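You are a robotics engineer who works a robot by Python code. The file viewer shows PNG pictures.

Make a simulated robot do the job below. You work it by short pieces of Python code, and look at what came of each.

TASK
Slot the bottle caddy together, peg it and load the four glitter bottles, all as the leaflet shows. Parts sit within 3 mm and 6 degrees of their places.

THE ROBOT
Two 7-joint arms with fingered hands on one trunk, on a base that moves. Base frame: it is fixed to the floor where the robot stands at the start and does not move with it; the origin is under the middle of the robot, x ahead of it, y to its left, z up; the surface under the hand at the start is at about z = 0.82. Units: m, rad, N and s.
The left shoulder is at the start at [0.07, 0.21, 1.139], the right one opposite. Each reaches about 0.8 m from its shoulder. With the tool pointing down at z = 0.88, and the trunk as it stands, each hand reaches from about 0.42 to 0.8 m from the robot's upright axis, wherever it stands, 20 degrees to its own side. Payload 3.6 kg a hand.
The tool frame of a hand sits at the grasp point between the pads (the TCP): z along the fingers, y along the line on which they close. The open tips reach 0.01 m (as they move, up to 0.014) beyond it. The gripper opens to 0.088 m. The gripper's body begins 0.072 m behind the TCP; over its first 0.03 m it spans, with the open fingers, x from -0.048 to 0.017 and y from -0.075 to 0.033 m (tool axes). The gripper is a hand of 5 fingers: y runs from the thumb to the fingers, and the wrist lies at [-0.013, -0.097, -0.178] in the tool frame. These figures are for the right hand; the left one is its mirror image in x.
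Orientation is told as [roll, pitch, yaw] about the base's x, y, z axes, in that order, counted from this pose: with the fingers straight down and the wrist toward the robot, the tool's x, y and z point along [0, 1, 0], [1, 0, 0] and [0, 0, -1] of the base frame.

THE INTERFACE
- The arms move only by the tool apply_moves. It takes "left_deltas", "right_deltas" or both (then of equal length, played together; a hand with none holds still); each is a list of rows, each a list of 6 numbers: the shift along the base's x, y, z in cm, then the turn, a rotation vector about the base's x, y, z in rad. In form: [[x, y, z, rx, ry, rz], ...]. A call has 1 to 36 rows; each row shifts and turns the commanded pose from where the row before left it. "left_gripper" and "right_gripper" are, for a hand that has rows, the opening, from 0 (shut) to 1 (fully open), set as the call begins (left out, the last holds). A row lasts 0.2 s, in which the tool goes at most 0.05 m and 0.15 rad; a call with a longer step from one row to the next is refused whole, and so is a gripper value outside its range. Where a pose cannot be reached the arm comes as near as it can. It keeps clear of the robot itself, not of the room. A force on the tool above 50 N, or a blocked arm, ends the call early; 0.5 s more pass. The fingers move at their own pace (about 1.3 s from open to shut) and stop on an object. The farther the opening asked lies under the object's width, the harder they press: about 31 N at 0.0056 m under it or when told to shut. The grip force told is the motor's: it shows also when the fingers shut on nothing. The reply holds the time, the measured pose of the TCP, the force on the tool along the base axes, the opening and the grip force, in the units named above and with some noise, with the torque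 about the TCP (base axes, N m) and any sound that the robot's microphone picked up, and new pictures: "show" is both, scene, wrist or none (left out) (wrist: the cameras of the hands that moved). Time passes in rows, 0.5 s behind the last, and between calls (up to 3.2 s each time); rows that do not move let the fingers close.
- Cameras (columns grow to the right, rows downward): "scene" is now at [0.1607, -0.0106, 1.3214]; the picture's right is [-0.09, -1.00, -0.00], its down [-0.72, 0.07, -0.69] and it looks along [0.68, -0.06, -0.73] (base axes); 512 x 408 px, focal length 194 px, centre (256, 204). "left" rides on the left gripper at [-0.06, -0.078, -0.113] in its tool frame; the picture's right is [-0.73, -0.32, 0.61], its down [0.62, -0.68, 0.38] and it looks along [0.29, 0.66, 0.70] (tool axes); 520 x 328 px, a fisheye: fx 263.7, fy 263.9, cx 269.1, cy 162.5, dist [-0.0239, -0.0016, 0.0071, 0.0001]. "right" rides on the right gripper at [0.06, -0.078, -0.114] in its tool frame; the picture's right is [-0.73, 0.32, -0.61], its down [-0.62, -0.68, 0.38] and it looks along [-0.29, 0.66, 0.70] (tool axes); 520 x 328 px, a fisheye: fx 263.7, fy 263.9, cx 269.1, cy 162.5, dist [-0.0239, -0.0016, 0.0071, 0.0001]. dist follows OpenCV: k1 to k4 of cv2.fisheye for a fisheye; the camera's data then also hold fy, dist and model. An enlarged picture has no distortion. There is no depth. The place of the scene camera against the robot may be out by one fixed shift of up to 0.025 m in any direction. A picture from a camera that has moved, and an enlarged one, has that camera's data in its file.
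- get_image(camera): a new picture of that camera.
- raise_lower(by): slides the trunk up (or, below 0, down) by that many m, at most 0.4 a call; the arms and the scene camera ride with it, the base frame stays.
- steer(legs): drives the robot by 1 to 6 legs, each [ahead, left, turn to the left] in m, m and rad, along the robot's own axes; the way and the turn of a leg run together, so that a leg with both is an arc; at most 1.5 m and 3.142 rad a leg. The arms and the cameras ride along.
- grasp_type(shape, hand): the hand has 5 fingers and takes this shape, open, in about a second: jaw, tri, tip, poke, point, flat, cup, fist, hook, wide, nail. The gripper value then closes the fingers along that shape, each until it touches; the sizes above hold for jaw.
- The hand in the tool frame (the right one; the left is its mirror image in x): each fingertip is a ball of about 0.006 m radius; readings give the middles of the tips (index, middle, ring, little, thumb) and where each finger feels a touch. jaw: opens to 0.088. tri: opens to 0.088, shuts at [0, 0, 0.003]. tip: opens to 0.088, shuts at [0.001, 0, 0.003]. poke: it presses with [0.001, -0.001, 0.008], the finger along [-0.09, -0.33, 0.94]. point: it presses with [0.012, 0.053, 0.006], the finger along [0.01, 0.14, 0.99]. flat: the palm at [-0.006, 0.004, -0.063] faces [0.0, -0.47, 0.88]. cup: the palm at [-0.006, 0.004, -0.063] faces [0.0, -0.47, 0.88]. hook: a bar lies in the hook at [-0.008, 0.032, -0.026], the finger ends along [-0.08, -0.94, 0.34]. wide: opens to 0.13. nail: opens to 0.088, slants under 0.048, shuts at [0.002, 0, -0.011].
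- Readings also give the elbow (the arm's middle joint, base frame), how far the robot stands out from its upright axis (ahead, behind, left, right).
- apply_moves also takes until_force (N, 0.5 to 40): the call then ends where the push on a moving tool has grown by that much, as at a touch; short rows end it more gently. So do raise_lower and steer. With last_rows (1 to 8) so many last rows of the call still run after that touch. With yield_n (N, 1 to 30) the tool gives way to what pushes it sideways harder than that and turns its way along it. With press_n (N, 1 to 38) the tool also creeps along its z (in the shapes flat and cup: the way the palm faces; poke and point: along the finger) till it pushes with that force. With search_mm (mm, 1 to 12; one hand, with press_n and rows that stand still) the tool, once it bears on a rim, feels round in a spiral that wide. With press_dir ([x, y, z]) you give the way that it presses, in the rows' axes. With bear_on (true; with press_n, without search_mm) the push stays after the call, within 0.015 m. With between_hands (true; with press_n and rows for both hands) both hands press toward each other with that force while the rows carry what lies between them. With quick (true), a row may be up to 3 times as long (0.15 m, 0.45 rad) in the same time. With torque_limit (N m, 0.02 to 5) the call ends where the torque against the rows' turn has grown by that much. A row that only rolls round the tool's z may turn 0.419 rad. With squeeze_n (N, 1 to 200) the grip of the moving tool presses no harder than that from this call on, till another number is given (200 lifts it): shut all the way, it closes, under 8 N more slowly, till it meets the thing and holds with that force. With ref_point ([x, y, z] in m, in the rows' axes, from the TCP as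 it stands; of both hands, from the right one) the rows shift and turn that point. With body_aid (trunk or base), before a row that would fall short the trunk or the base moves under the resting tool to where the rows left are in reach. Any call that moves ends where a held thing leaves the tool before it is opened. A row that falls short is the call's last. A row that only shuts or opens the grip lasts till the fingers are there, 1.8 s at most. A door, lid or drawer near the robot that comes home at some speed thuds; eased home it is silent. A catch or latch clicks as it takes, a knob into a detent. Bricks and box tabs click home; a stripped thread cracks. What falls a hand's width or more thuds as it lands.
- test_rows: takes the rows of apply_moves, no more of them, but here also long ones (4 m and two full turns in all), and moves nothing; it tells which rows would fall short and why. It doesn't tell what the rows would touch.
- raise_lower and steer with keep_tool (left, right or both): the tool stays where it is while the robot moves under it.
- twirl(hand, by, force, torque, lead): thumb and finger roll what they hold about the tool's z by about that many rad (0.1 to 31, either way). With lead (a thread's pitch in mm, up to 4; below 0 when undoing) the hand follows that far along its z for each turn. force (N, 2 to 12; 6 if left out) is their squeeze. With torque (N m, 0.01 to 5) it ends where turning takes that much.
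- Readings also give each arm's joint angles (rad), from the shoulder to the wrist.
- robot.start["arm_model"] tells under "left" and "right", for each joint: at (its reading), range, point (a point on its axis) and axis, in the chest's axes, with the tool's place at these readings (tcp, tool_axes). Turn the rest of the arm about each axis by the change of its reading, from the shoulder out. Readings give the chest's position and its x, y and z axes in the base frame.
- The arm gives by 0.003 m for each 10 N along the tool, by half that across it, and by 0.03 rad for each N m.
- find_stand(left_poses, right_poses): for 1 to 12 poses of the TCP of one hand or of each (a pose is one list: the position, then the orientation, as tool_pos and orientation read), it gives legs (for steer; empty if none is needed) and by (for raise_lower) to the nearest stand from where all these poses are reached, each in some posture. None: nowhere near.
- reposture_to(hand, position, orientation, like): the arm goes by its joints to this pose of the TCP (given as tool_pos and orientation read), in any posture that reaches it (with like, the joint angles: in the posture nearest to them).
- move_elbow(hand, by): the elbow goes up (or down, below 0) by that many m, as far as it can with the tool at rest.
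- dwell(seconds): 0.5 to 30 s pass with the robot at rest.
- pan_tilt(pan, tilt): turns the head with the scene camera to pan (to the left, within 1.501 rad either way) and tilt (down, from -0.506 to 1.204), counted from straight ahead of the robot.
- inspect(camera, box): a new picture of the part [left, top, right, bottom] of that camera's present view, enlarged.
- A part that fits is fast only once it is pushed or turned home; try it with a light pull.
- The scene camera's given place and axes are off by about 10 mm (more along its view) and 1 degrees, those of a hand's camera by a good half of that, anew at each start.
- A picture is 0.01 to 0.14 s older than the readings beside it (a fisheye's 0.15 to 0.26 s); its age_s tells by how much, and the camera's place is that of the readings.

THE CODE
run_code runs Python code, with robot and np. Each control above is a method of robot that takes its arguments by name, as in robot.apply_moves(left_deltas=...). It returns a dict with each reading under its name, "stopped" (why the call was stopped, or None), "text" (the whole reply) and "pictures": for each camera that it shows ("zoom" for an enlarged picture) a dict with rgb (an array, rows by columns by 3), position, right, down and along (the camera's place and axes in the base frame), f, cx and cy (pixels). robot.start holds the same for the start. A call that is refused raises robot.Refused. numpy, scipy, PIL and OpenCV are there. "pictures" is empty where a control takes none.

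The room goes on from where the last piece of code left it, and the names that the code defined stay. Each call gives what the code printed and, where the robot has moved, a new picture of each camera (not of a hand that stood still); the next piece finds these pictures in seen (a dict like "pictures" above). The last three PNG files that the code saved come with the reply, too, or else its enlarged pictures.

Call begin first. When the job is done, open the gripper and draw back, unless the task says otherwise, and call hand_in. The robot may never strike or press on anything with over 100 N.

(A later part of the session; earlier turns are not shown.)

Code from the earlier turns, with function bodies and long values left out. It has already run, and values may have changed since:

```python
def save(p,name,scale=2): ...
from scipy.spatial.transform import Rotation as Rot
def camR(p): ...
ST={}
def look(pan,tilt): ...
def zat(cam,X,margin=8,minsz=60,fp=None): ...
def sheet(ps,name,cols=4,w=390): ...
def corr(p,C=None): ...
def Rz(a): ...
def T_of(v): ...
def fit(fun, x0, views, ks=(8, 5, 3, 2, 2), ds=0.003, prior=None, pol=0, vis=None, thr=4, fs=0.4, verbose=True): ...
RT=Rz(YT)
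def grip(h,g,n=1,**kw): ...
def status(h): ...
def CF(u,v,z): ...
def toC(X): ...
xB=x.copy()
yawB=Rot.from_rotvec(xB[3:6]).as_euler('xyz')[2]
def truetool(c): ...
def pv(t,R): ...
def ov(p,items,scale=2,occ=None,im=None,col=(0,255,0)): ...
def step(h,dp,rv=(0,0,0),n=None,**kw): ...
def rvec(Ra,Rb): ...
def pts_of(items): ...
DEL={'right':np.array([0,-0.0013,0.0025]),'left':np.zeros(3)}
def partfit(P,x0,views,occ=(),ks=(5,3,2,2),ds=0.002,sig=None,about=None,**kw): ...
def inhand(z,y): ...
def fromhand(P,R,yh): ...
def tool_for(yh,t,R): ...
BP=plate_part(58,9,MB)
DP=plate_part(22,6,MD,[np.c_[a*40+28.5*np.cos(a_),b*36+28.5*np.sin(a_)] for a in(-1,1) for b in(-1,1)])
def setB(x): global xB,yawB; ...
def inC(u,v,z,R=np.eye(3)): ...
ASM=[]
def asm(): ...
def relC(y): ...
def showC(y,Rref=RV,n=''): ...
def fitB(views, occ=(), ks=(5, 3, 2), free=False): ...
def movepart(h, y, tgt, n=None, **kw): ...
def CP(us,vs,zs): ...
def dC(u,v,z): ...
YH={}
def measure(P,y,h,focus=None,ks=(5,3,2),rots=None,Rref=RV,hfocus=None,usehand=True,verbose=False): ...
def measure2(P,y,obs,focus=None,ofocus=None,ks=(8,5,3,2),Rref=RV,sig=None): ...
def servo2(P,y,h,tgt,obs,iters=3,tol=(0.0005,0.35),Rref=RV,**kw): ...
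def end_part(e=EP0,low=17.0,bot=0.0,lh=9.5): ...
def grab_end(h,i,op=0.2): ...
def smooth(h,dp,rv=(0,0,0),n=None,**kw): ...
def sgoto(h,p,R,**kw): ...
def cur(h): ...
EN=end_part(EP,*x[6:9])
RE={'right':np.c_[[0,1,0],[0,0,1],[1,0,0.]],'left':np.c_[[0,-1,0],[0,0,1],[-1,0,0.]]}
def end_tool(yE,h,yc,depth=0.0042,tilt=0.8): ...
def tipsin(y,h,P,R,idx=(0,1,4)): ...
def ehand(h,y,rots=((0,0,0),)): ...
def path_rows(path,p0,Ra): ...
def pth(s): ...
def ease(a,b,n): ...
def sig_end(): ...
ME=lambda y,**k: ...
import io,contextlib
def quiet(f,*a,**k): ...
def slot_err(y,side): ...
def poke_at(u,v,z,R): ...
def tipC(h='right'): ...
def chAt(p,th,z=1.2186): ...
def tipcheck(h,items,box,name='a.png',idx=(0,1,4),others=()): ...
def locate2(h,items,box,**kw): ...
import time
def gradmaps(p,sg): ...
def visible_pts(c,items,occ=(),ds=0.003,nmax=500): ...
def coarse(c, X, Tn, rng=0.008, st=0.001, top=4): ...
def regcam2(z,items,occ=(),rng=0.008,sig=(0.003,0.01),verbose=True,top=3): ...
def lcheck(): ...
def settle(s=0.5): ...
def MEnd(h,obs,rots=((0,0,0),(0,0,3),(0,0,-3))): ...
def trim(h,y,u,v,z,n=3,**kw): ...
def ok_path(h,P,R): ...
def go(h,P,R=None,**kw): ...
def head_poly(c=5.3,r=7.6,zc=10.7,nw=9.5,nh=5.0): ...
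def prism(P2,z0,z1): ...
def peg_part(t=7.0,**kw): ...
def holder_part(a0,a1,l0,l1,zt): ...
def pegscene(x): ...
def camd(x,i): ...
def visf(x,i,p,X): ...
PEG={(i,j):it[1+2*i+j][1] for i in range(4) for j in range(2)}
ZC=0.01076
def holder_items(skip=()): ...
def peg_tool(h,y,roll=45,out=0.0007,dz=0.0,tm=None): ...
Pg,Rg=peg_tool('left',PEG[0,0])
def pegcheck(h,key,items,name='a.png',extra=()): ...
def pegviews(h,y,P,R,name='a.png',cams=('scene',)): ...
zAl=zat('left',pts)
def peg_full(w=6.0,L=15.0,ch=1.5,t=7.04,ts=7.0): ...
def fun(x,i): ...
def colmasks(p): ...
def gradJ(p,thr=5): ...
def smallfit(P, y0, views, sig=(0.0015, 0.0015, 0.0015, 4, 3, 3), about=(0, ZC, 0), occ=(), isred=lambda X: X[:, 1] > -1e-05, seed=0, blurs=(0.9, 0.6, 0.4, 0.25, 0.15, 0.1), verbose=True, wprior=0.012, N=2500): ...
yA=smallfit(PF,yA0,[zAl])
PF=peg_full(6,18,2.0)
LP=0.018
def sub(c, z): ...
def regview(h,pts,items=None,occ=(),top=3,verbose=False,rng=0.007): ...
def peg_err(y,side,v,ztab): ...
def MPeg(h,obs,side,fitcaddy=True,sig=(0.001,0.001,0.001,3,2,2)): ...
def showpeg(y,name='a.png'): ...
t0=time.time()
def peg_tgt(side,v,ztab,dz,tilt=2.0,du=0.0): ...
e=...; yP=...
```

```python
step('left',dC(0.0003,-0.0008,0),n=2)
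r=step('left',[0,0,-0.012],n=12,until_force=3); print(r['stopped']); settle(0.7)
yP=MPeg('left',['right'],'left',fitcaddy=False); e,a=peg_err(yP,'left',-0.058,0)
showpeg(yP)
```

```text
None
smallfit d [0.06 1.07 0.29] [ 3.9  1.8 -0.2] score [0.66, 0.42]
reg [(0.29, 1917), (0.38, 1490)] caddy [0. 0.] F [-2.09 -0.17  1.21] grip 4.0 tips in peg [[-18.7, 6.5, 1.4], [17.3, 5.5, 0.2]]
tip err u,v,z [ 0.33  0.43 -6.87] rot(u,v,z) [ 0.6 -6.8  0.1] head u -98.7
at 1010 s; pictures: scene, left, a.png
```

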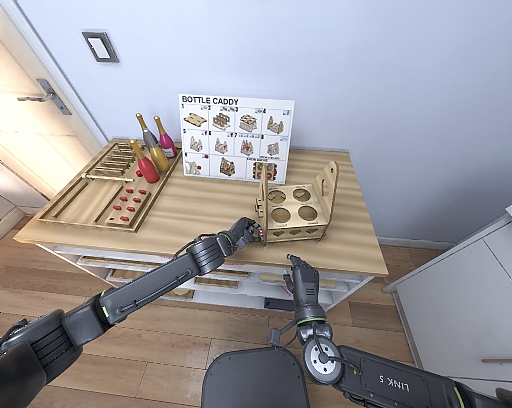

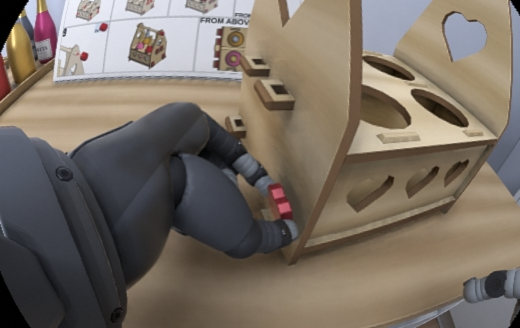

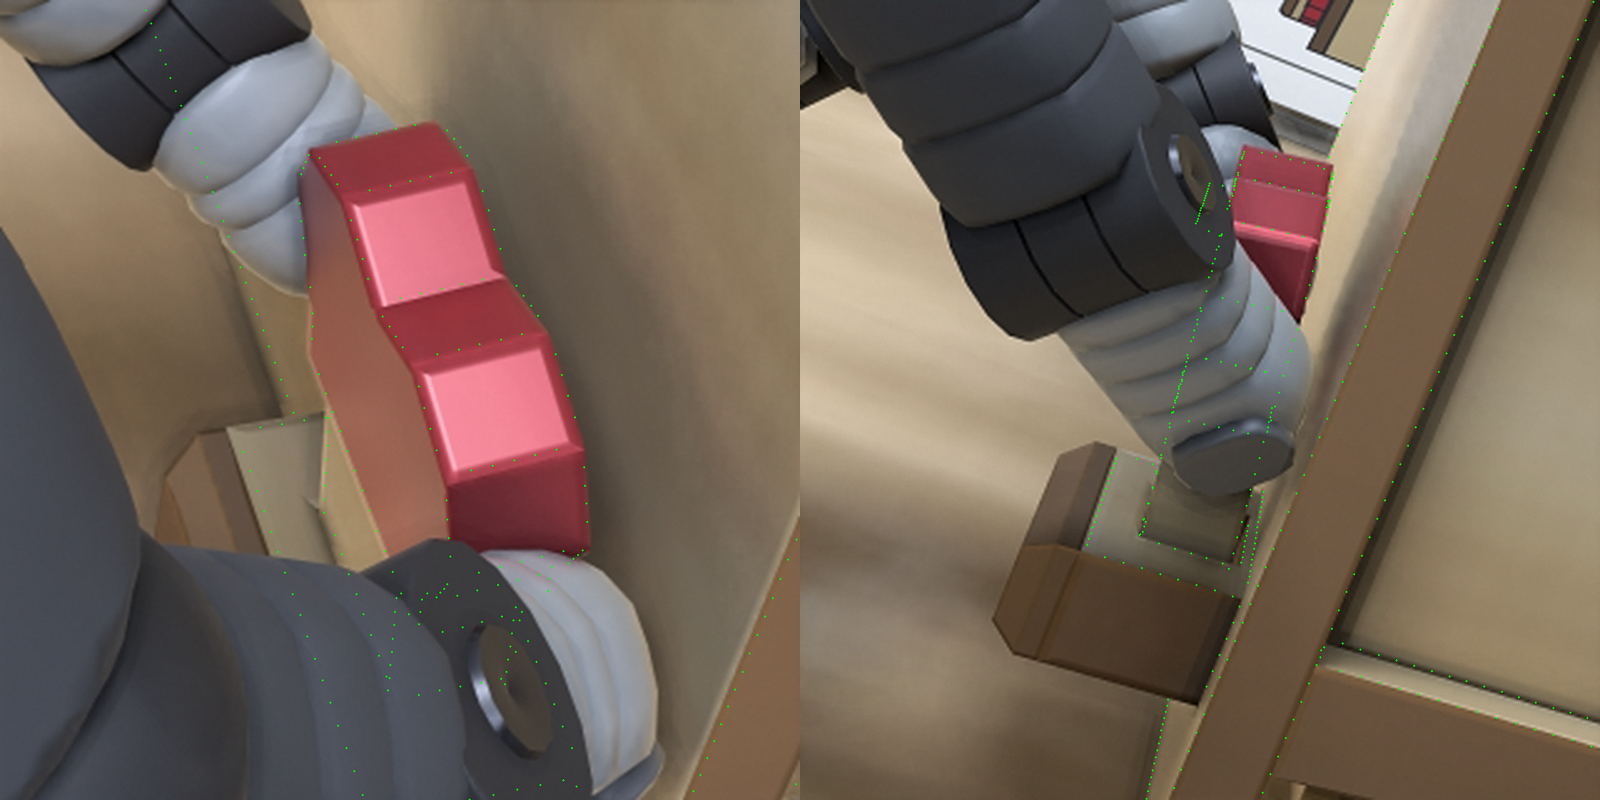

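```python
fitB([zat('scene',pts_of(asm()),margin=2)]); status('left')
grip('left',0.38,n=3); settle(0.8); status('left')
pts=pts_of([(PF,yP)]); sheet([zat('left',pts,margin=5),zat('right',pts,margin=6,minsz=50)],'a.png',2,800)
```

```text
fit: ['scene 2777/6146 in 2044 med 0.39']
caddy moved [ 0.04 -1.33] mm 0.42 deg
left pos [ 0.6057 -0.4428  0.8624] ori [-48.8  -2.2  23.5] F [-0.91, 1.89, 1.21] T [-0.01, 0.05, -0.05] gap 0.0193 grip 4.0 touch [[-0.0007, 0.0112, 0.0018], None, None, None, [-0.0025, -0.0156, 0.0031]]
left pos [ 0.6064 -0.4425  0.862 ] ori [-48.8  -2.3  23.6] F [-0.13, 0.27, 0.0] T [0.01, 0.02, -0.01] gap 0.0339 grip 0.1 touch None
at 1012 s; pictures: scene, left, a.png
```

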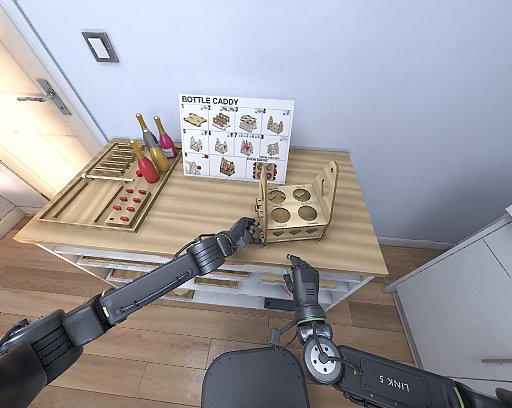

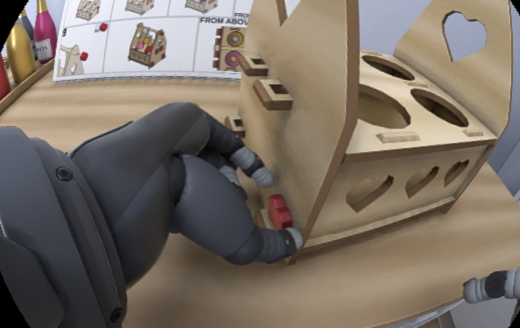

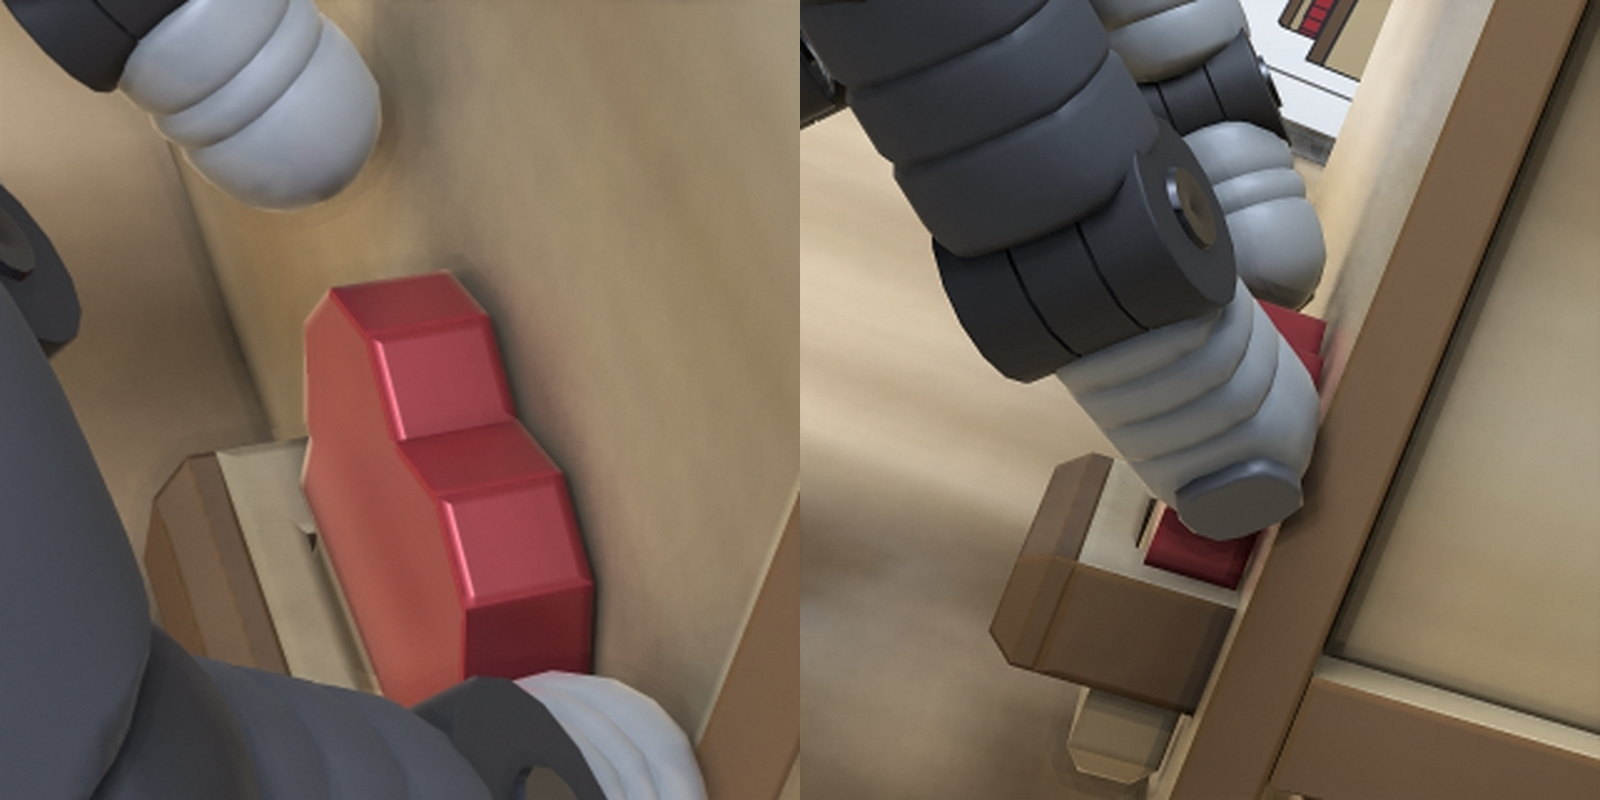

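```python
step('left',dC(-0.012,0,0.004),n=4,until_force=3); step('left',dC(-0.04,0,0.04),n=4); settle(0.7)
def check_panels(obs):
    zs=zat('scene',pts_of(asm()),margin=2); fitB([zs]); A=asm(); core=[a for a in A if a[0] is not EN and a[0] is not PF]; V=[zs]
    for h in obs: V.append(regcam2(zat(h,pts_of(A),margin=0),A,verbose=False))
    for k,(P,r) in enumerate(ASM):
        if P is EN:
            side='right' if r[0]>0 else 'left'; y=partfit(EN,A[k+1][1],V,occ=[a for j,a in enumerate(A) if j!=k+1],ks=(4,3,2)); showC(y,RE[side],side)
        if P is DP:
            y=partfit(DP,A[k+1][1],V,occ=[a for j,a in enumerate(A) if j!=k+1],ks=(4,3,2),sig=[.001]*3+[.003]*3); showC(y,np.eye(3),'deck')
    measure.v=V
check_panels(['left','right'])
yq=smallfit(PF,inC(-0.095,-0.058,0,RE['left']),[sub(dict(measure.v[1],src=zat('left',pts_of(asm()),margin=0)),zat('left',pts_of([(PF,inC(-0.095,-0.058,0,RE['left']))]),margin=5))],occ=asm(),sig=(0.0005,0.001,0.0005,2,1,1)); showC(yq,RE['left'])
sheet([ov(p,asm()+[(PF,yq)]) for p in measure.v],'a.png',2,800)
```

```text
fit: ['scene 2827/6159 in 2183 med 0.40']
caddy moved [-0.06  0.34] mm -0.09 deg
fit: ['scene 926/1134 in 882 med 0.18', 'left 552/1134 in 511 med 0.15', 'right 610/1134 in 550 med 0.13']
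deck uvz [ 0.27 -0.02 76.35] rot(u,v,z) [0.02 0.02 0.16]
fit: ['scene 525/1200 in 499 med 0.16', 'left 454/1200 in 366 med 0.23', 'right 138/1200 in 28 med 1.60']
right uvz [ 87.48  -0.33 -21.45] rot(u,v,z) [-0.12  0.56  0.14]
fit: ['scene 594/1200 in 539 med 0.23', 'left 617/1200 in 551 med 0.22', 'right 593/1200 in 473 med 0.39']
left uvz [-88.54  -0.19 -21.1 ] rot(u,v,z) [-0.04  0.03  0.15]
smallfit d [-0.39  0.43  0.19] [ 0.3  0.5 -0.1] score [0.85]
 uvz [-95.13 -57.6    0.43] rot(u,v,z) [ 0.08 -0.32  0.5 ]
at 1015 s; pictures: scene, left, a.png
```

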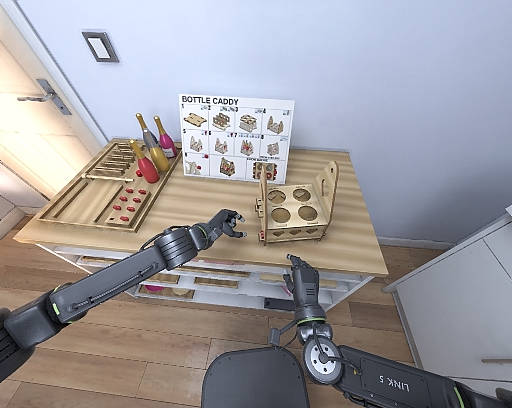

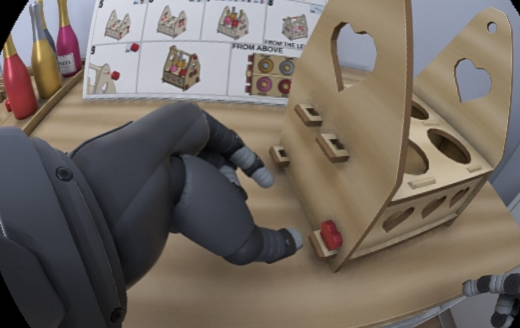

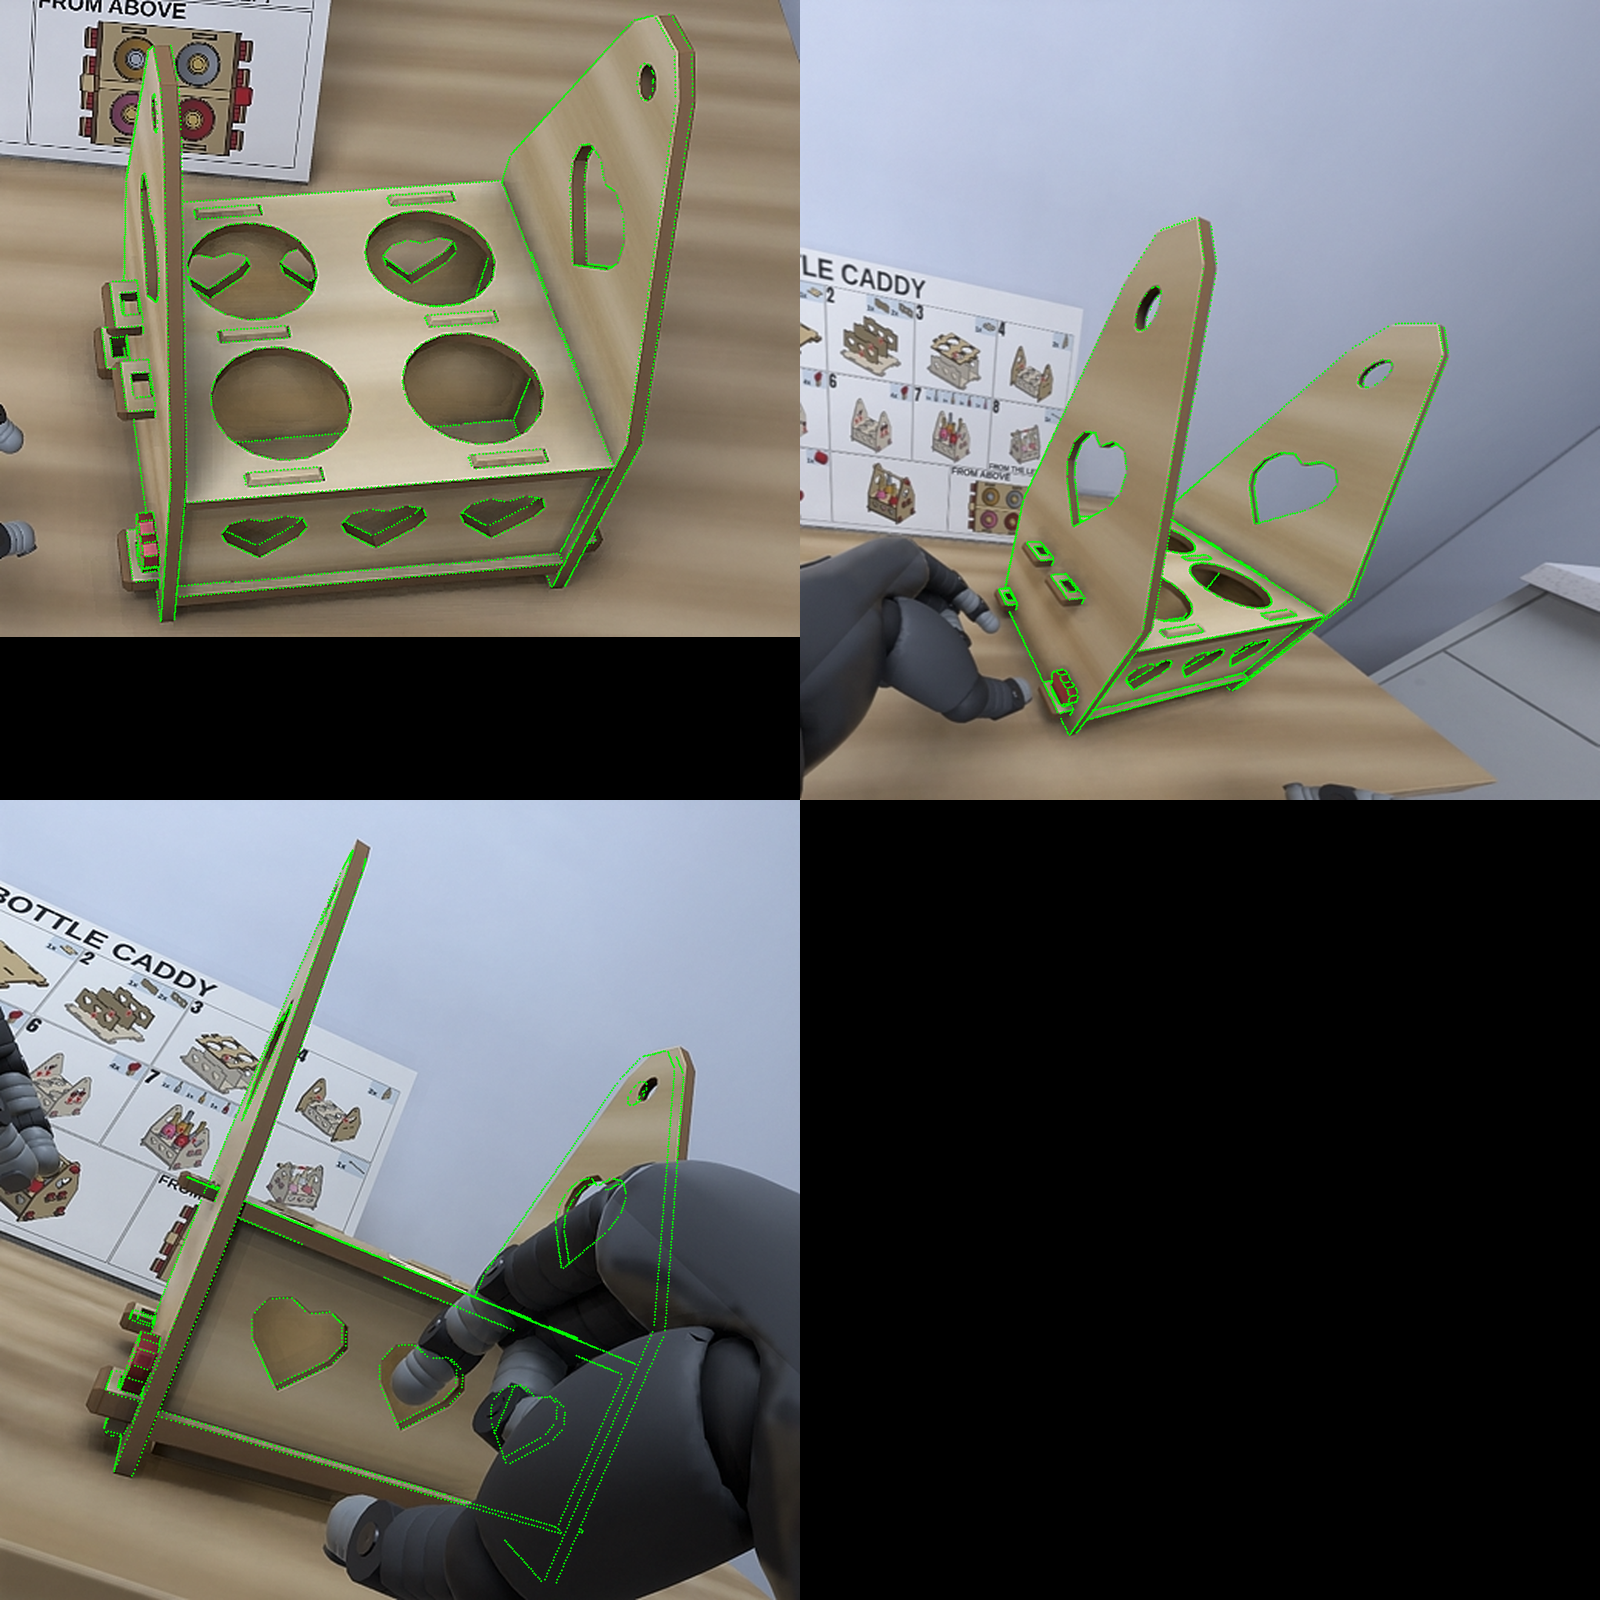

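```python
def check_panels(obs=(),update=True):
    zs=zat('scene',pts_of(asm()),margin=2); x0=xB.copy()
    for rep in range(2):
      s_=io.StringIO()
      with contextlib.redirect_stdout(s_):
        fitB([zs]); A=asm(); V=[zs]
        for h in obs: V.append(regcam2(zat(h,pts_of(A),margin=0),A,verbose=False))
        for k,(P,r) in enumerate(ASM):
            if P is EN:
                side='right' if r[0]>0 else 'left'; y0=A[k+1][1]; oc=[a for j,a in enumerate(A) if j!=k+1]
                y=partfit(EN,y0,V,occ=oc,ks=(4,3,2),sig=[.0004,.0004,.0001,.003,.003,.003]); t,e=showC(y,RE[side],side)
                if update: ASM[k]=(EN,pv([t[0],0,-0.0211],Rot.from_rotvec(np.radians([0,e[1],e[2]])).as_matrix()@RE[side]))
    print(s_.getvalue().strip()); print('caddy total shift',np.round((xB-x0)[:2]*1e3,1),round(np.degrees(xB[5]-x0[5]),2)); measure.v=V
check_panels()
ASM.append((PF,pv([-0.0952,-0.058,0.0004],RE['left']))); TAKEN={(0,0)}
def pick_peg(h,key,out=0.0012,dz=-0.0003):
    global Pg,Rg
    items=holder_items(TAKEN); Pg,Rg=peg_tool(h,PEG[key],out=out,dz=dz)
    go(h,Pg+[0,0,0.075],Rg,grip=0.42,quiet=True); go(h,Pg+[0,0,0.028],Rg,quiet=True)
    P,R=pegcheck(h,key,items)
    step(h,Pg+[0,0,0.014]-P,rvec(R,Rg),n=4); P,R=pegcheck(h,key,items)
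    assert np.linalg.norm((P-Pg)[:2])<0.003
    r=step(h,Pg-P,n=5,until_force=3); assert not r['stopped'],r['stopped']
    P,R=pegcheck(h,key,items)
    for k in range(3):
        if np.abs((P-Pg)@RT*[1,0.5,1]).max()<0.0006: break
        step(h,Pg-P,n=2); P,R=pegcheck(h,key,items)
    pegviews(h,PEG[key],P,R); return P,R
def close_peg(h,key,P,R):
    YH[h]=pv(R.T@(T_of(PEG[key])[0]-P),R.T@T_of(PEG[key])[1])
    r=grip(h,0.0,n=3,squeeze_n=4); settle(0.6); status(h); assert not r['stopped'] and ST[h+'_finger_gap']>0.015
    r=smooth(h,[0,0,0.03],n=10,until_force=4); assert not r['stopped'],r['stopped']; TAKEN.add(key)
    smooth(h,[0,0,0.04],n=6); settle(0.5); status(h)
    z=zat(h,pts_of([(PF,cur(h))]),margin=5); y=smallfit(PF,fromhand(*truetool(corr(z)),YH[h]),[z],sig=(0.001,0.001,0.001,3,2,2)); YH[h]=inhand(z,y); save(ov(z,[(PF,y)]),'b.png',0.7)
go('left',CF(-0.2,-0.08,0.96),quiet=True); look(0.45,0.8)
P,R=pick_peg('left',(1,0))
```

```text
fit: ['scene 2795/6158 in 2584 med 0.27']
caddy moved [ 0.02 -0.1 ] mm 0.03 deg
fit: ['scene 525/1200 in 502 med 0.17']
right uvz [ 87.19  -0.65 -21.1 ] rot(u,v,z) [-0.1   0.55  0.08]
fit: ['scene 603/1200 in 548 med 0.21']
left uvz [-88.7   -0.03 -21.1 ] rot(u,v,z) [-0.01  0.01  0.13]
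caddy total shift [ 0.  -0.2] 0.03
med 0.27 err [ 2.3  1.  25.8] [-0.34 -0.13  0.43] tips in peg [[-25.2, 35.7, -1.3], [24.3, 37.2, -0.3]]
med 0.28 err [ 1.2  0.2 13.8] [ 0.04  0.21 -0.06] tips in peg [[-24.5, 24.0, -0.4], [25.0, 25.1, 1.0]]
med 0.27 err [-0.1 -0.2  0.1] [ 0.12  0.24 -0.06] tips in peg [[-24.1, 10.2, 1.0], [25.4, 11.3, 2.4]]
at 1027 s; pictures: scene, left, a.png
```

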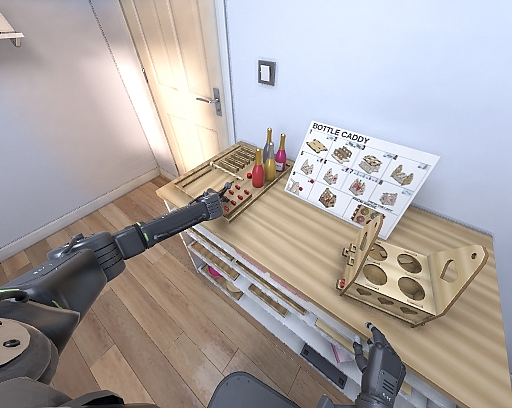

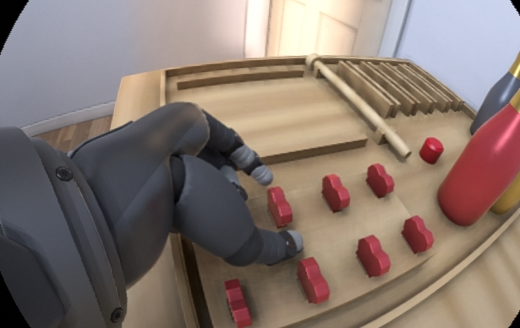

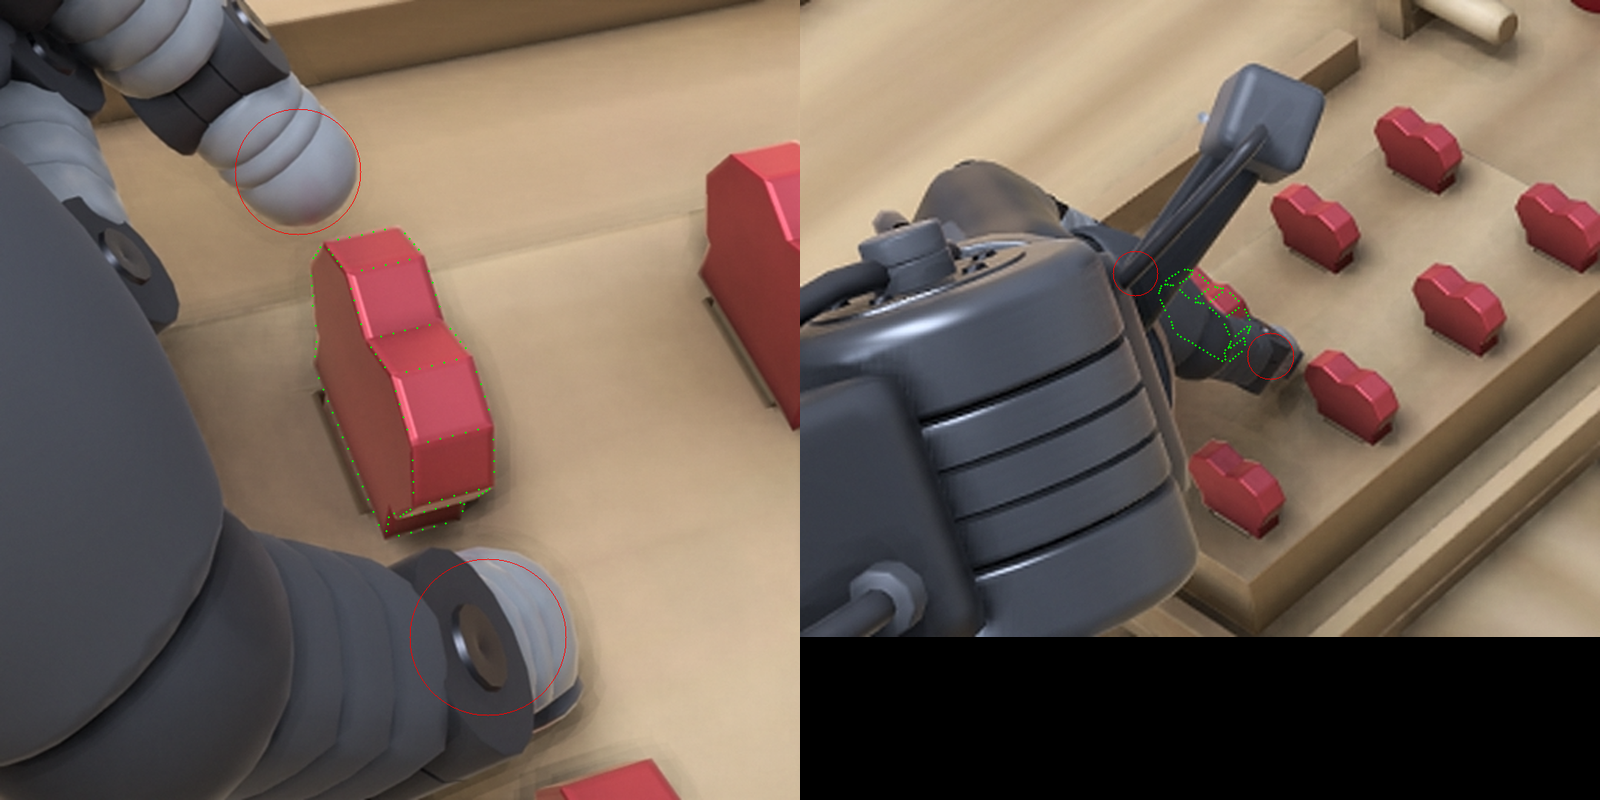

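```python
close_peg('left',(1,0),P,R)
Pt,Rt=tool_for(YH['left'],CF(-0.17,-0.0,0.92),Rz(yawB)@RE['left']); assert ok_path('left',Pt,Rt)[0]; sgoto('left',Pt,Rt,n=28); look(-0.05,0.85)
Pt,Rt=tool_for(YH['left'],*T_of(peg_tgt('left',0.058,0,0.012,tilt=5,du=0.022))); sgoto('left',Pt,Rt,n=12); settle(0.7)
def refit_parts(V):
    # planar offsets of base and deck on their own; the frame follows the base
    A=asm(); W=[y for P,y in A]
    for k,(P,y) in enumerate(A):
        oc=[a for j,a in enumerate(A) if j!=k]
        if P is BP or P is DP: W[k]=partfit(P,y,V,occ=oc,ks=(3,2,2),sig=[.0005,.0005,.00003,.0002,.0002,.003],verbose=False); n='base' if P is BP else 'deck'; showC(W[k],np.eye(3),n)
        elif P is EN: W[k]=partfit(P,y,V,occ=oc,ks=(3,2,2),sig=[.0005,.0005,.0001,.002,.002,.002],verbose=False); side='right' if toC(y[:3])[0]>0 else 'left'; showC(W[k],RE[side],side)
    setB(W[0])
    for k in range(1,len(A)):
        if A[k][0] is not PF: ASM[k-1]=(A[k][0],relC(W[k]))
yP=MPeg('left',['right'],'left'); peg_err(yP,'left',0.058,0)
refit_parts([zat('scene',pts_of(asm()),margin=2)]+MPeg.c)
yP=MPeg('left',['right'],'left',fitcaddy=False); peg_err(yP,'left',0.058,0); showpeg(yP)
```

```text
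left pos [0.5675 0.0558 0.8573] ori [-44.9  -0.2  98.8] F [0.16, -0.23, -0.08] T [-0.01, 0.0, -0.05] gap 0.0226 grip 3.9 touch [[-0.0014, 0.0124, 0.0027], None, None, None, [0.0003, -0.0143, 0.003]]
left pos [0.568  0.0557 0.928 ] ori [-44.9  -0.2  98.8] F [-0.23, -0.19, 0.03] T [0.0, 0.01, -0.02] gap 0.0216 grip 4.0 touch [[-0.0013, 0.0119, 0.0035], None, None, None, [0.0019, -0.0136, 0.0024]]
smallfit d [ 0.3  -0.29 -0.17] [-0.6 -0.7 -2.3] score [0.62]
left err [ 0.6 -0.2  0.2] 0.23 q [0.819, 0.682, -1.185, 1.808, 0.667, -0.668, 1.47]
left err [-2.2  0.3 -0.1] 0.3 q [0.88, 0.442, -1.292, 1.361, 0.817, -0.396, 1.328]
smallfit d [ 0.75 -0.67  0.03] [ 0.9 -1.2 -3.7] score [0.52, 0.64]
reg [(0.3, 912), (0.39, 1563)] caddy [-0. -0.] F [ 0.03 -0.47 -0.12] grip 4.3 tips in peg [[-18.7, 9.6, 2.1], [17.1, 13.3, 0.9]]
tip err u,v,z [-22.95   1.71  13.71] rot(u,v,z) [ 3.5 -5.8 -0.9] head u -121.5
base uvz [-0.24  0.03  0.25] rot(u,v,z) [-0.   -0.   -0.01]
deck uvz [ 0.13 -0.02 76.32] rot(u,v,z) [ 0.02 -0.01  0.12]
right uvz [ 87.36  -0.41 -21.87] rot(u,v,z) [-0.23  0.63  0.03]
left uvz [-88.67   0.29 -20.94] rot(u,v,z) [ 0.11 -0.03  0.16]
smallfit d [-0.15  0.47  0.1 ] [-0.5  0.5 -4.3] score [0.63, 0.69]
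reg [(0.24, 931), (0.33, 1532)] caddy [0. 0.] F [ 0.03 -0.47 -0.12] grip 4.3 tips in peg [[-18.4, 7.7, 1.8], [17.0, 14.1, 1.0]]
tip err u,v,z [-23.27   4.04  14.54] rot(u,v,z) [ 7.8 -5.3 -0.2] head u -121.5
at 1045 s; pictures: scene, left, b.png, a.png
```

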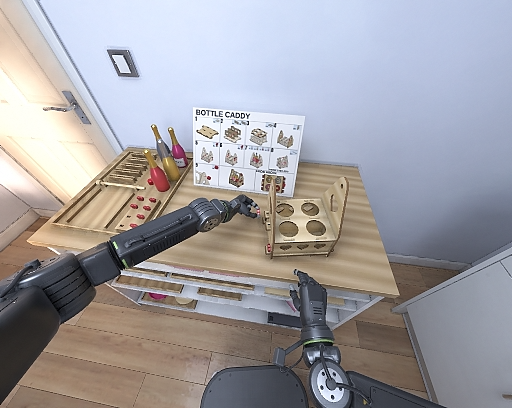

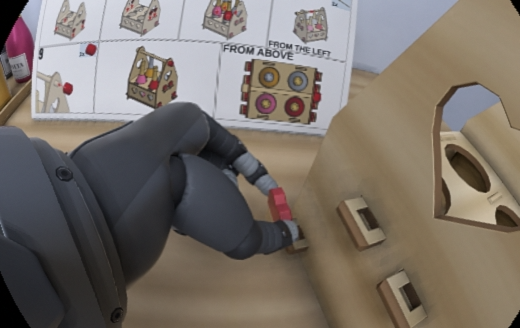

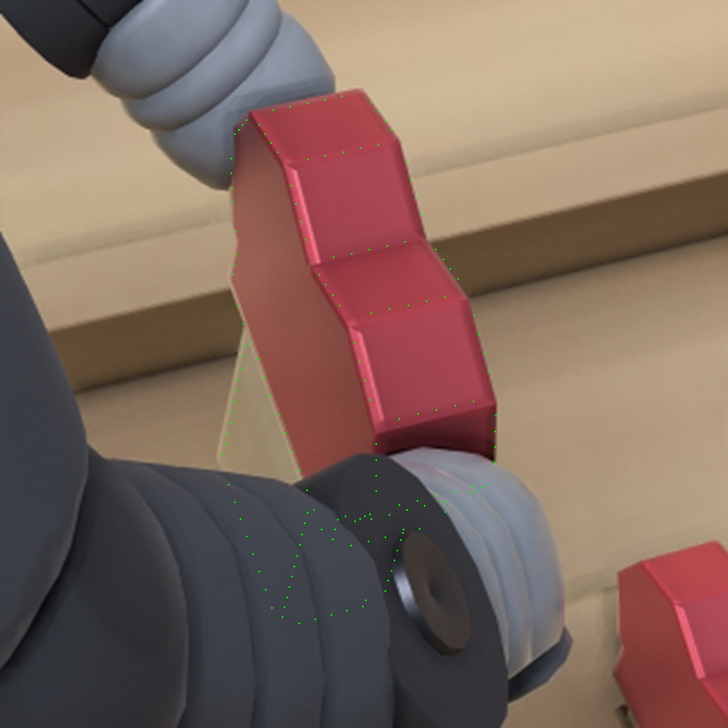

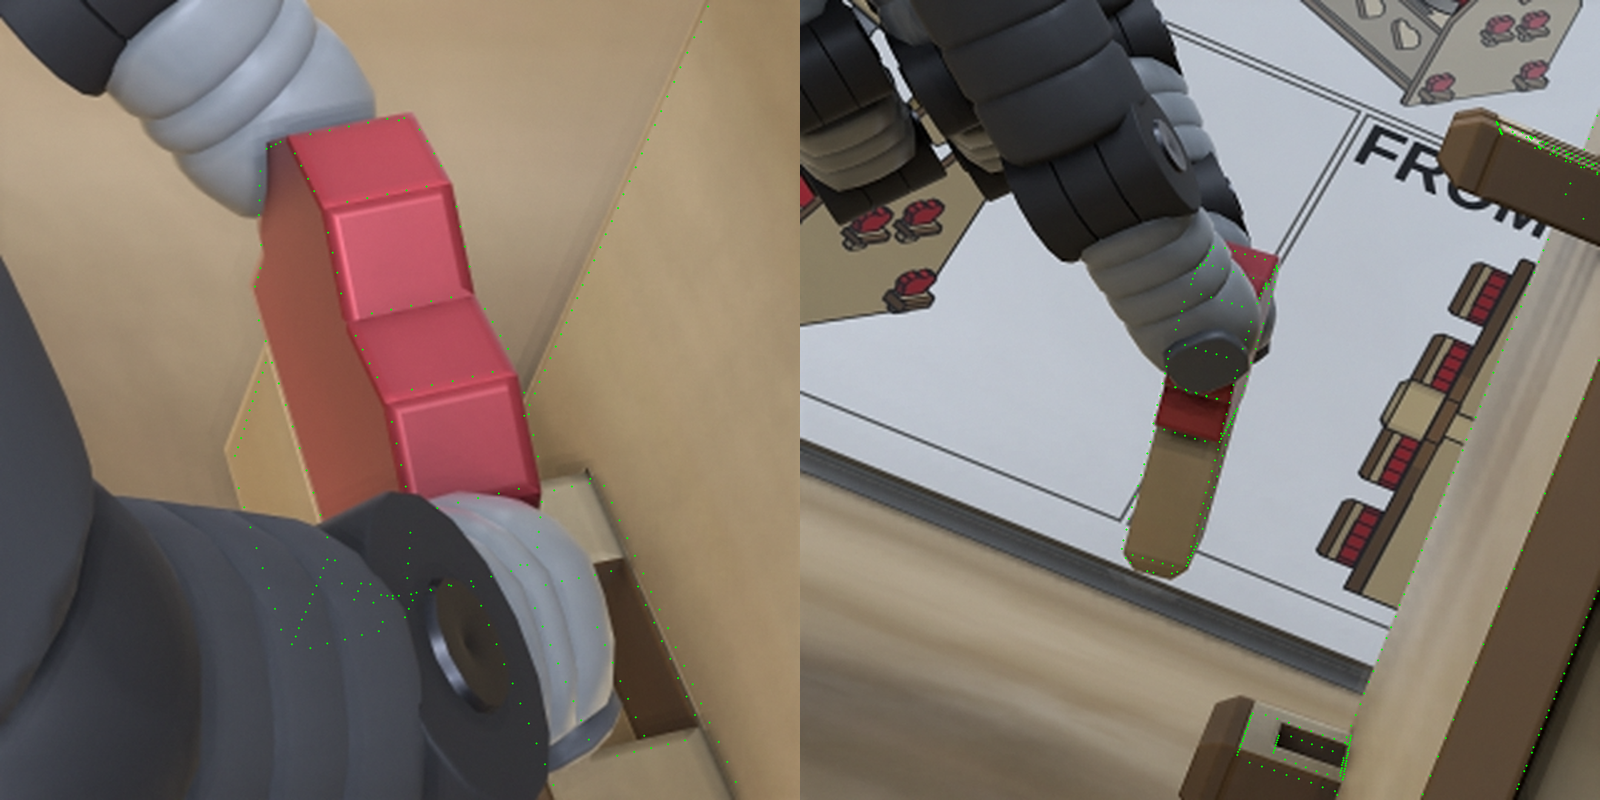

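```python
SG=(0.001,0.001,0.0008,3,2,5)
yP=MPeg('left',['right'],'left',fitcaddy=False,sig=SG); peg_err(yP,'left',0.058,0)
movepart('left',yP,peg_tgt('left',0.058,0,0.006,tilt=5,du=0.003),n=8); settle(0.7)
yP=MPeg('left',['right'],'left',fitcaddy=False,sig=SG); e,a=peg_err(yP,'left',0.058,0); showpeg(yP)
```

```text
smallfit d [-0.11  0.18  0.01] [-0.3  0.  -2.2] score [0.67, 0.71]
reg [(0.24, 1005), (0.33, 1534)] caddy [0. 0.] F [ 0.03 -0.47 -0.12] grip 4.3 tips in peg [[-18.1, 6.8, 1.8], [17.0, 14.6, 1.0]]
tip err u,v,z [-23.42   5.27  14.96] rot(u,v,z) [10.1 -5.  -0.1] head u -121.5
smallfit d [-0.06  0.03 -0.02] [-0.2  0.4  0.9] score [0.59, 0.74]
reg [(0.2, 1124), (0.33, 1522)] caddy [0. 0.] F [-0.14  0.09  0.27] grip 3.5 tips in peg [[-18.2, 7.1, 1.7], [17.1, 14.3, 1.2]]
tip err u,v,z [-2.34  0.37  6.3 ] rot(u,v,z) [-0.5 -4.8  0.1] head u -100.4
at 1048 s; pictures: scene, left, a.png
```

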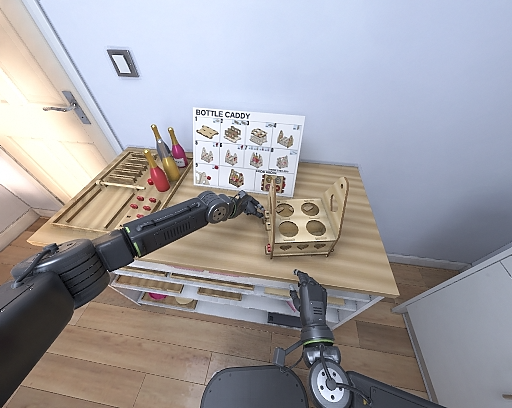

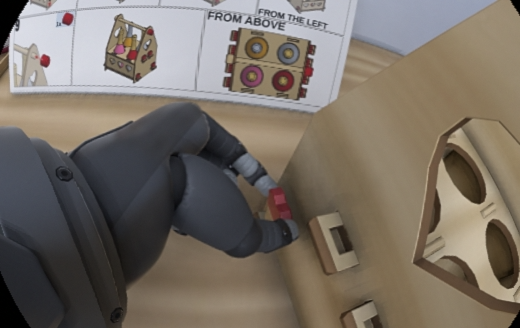

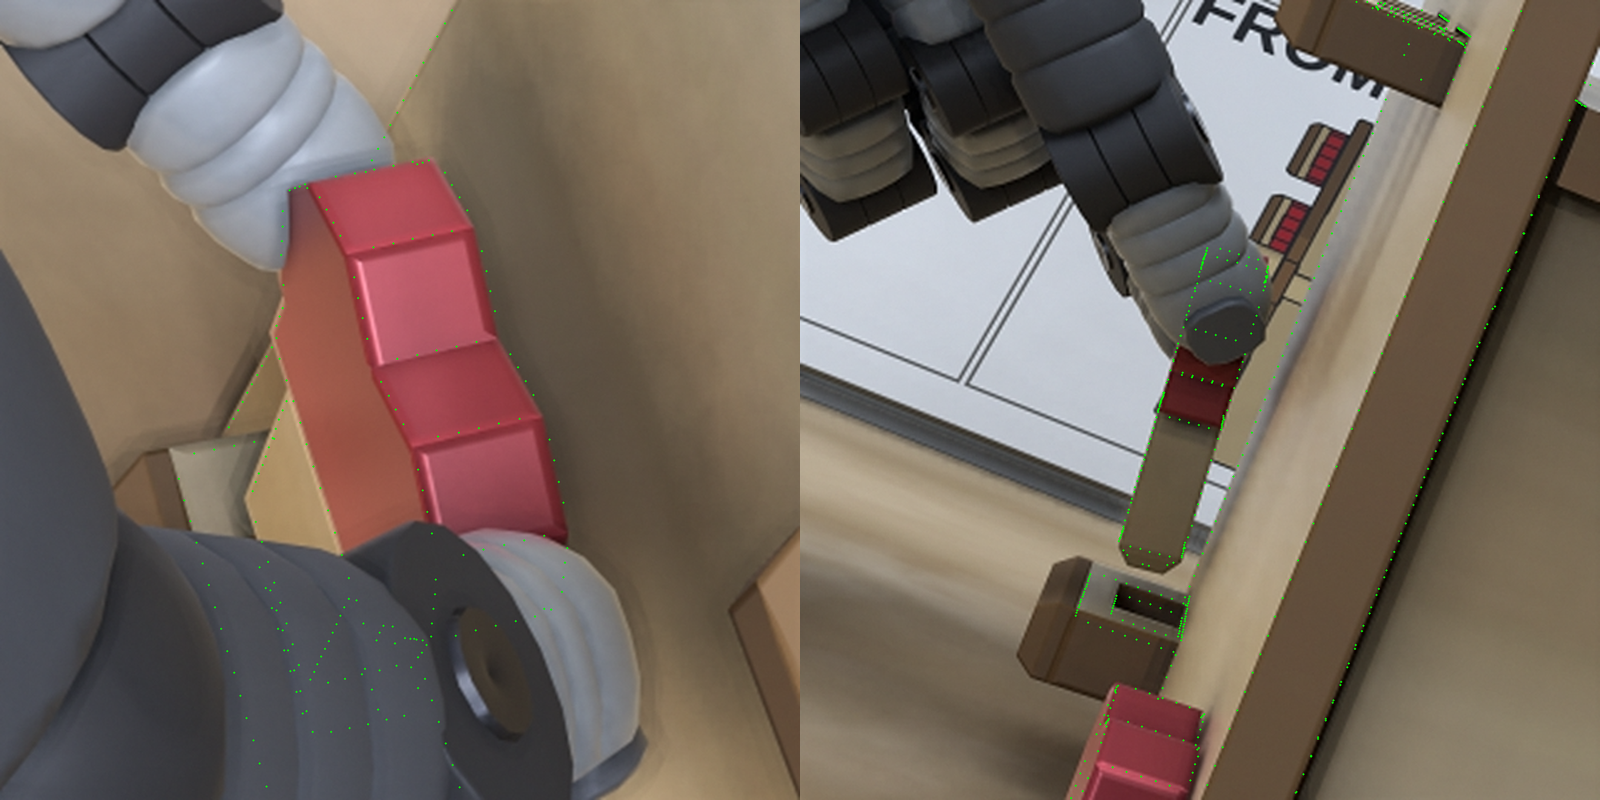

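```python
def peg_in(h,obs,side,v,ztab,e,depth=0.006):
    global yP
    for k in range(3):
        step(h,-dC(*(e-[0,0,0.003])),n=3); settle(0.7)
        yP=MPeg(h,obs,side,fitcaddy=False,sig=SG); e,a=peg_err(yP,side,v,ztab)
        if abs(e[0])<0.0009 and abs(e[1])<0.0009: break
    else: showpeg(yP); raise Exception('not centred')
    r=step(h,-dC(e[0]*0.5,e[1]*0.5,0)+[0,0,-0.0015],n=2,until_force=3)
    r=step(h,[0,0,-(e[2]-0.0015+depth)],n=8,until_force=3); print(r['stopped']); settle(0.6)
    yP=MPeg(h,obs,side,fitcaddy=False,sig=SG); e,a=peg_err(yP,side,v,ztab); showpeg(yP); return e,a
e,a=peg_in('left',['right'],'left',0.058,0,e)
```

```text
smallfit d [ 0.06  0.01 -0.03] [ 0.3  0.1 -1. ] score [0.6, 0.67]
reg [(0.2, 1095), (0.33, 1533)] caddy [0. 0.] F [ 0.2  -0.    0.33] grip 4.5 tips in peg [[-18.2, 6.7, 1.7], [17.0, 14.6, 1.2]]
tip err u,v,z [0.14 1.17 2.59] rot(u,v,z) [ 0.5 -5.1  0.3] head u -98.0
smallfit d [ 0.06 -0.02  0.03] [ 0.  -0.3 -0.3] score [0.64, 0.67]
reg [(0.2, 1138), (0.34, 1527)] caddy [0. 0.] F [-0.18 -0.21 -0.11] grip 4.3 tips in peg [[-18.2, 6.7, 1.7], [16.9, 14.7, 1.1]]
tip err u,v,z [0.3  0.46 2.71] rot(u,v,z) [ 0.8 -5.1 -0. ] head u -97.9
None
smallfit d [0.08 0.53 0.19] [ 0.5 -0.6 -1.7] score [0.63, 0.51]
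reg [(0.21, 993), (0.33, 1512)] caddy [0. 0.] F [ 0.01 -0.21  0.1 ] grip 4.3 tips in peg [[-18.1, 5.6, 1.8], [16.7, 14.7, 0.7]]
tip err u,v,z [ 0.42  0.78 -5.03] rot(u,v,z) [ 2.5 -5.7 -0.5] head u -98.0
at 1054 s; pictures: scene, left, a.png
```

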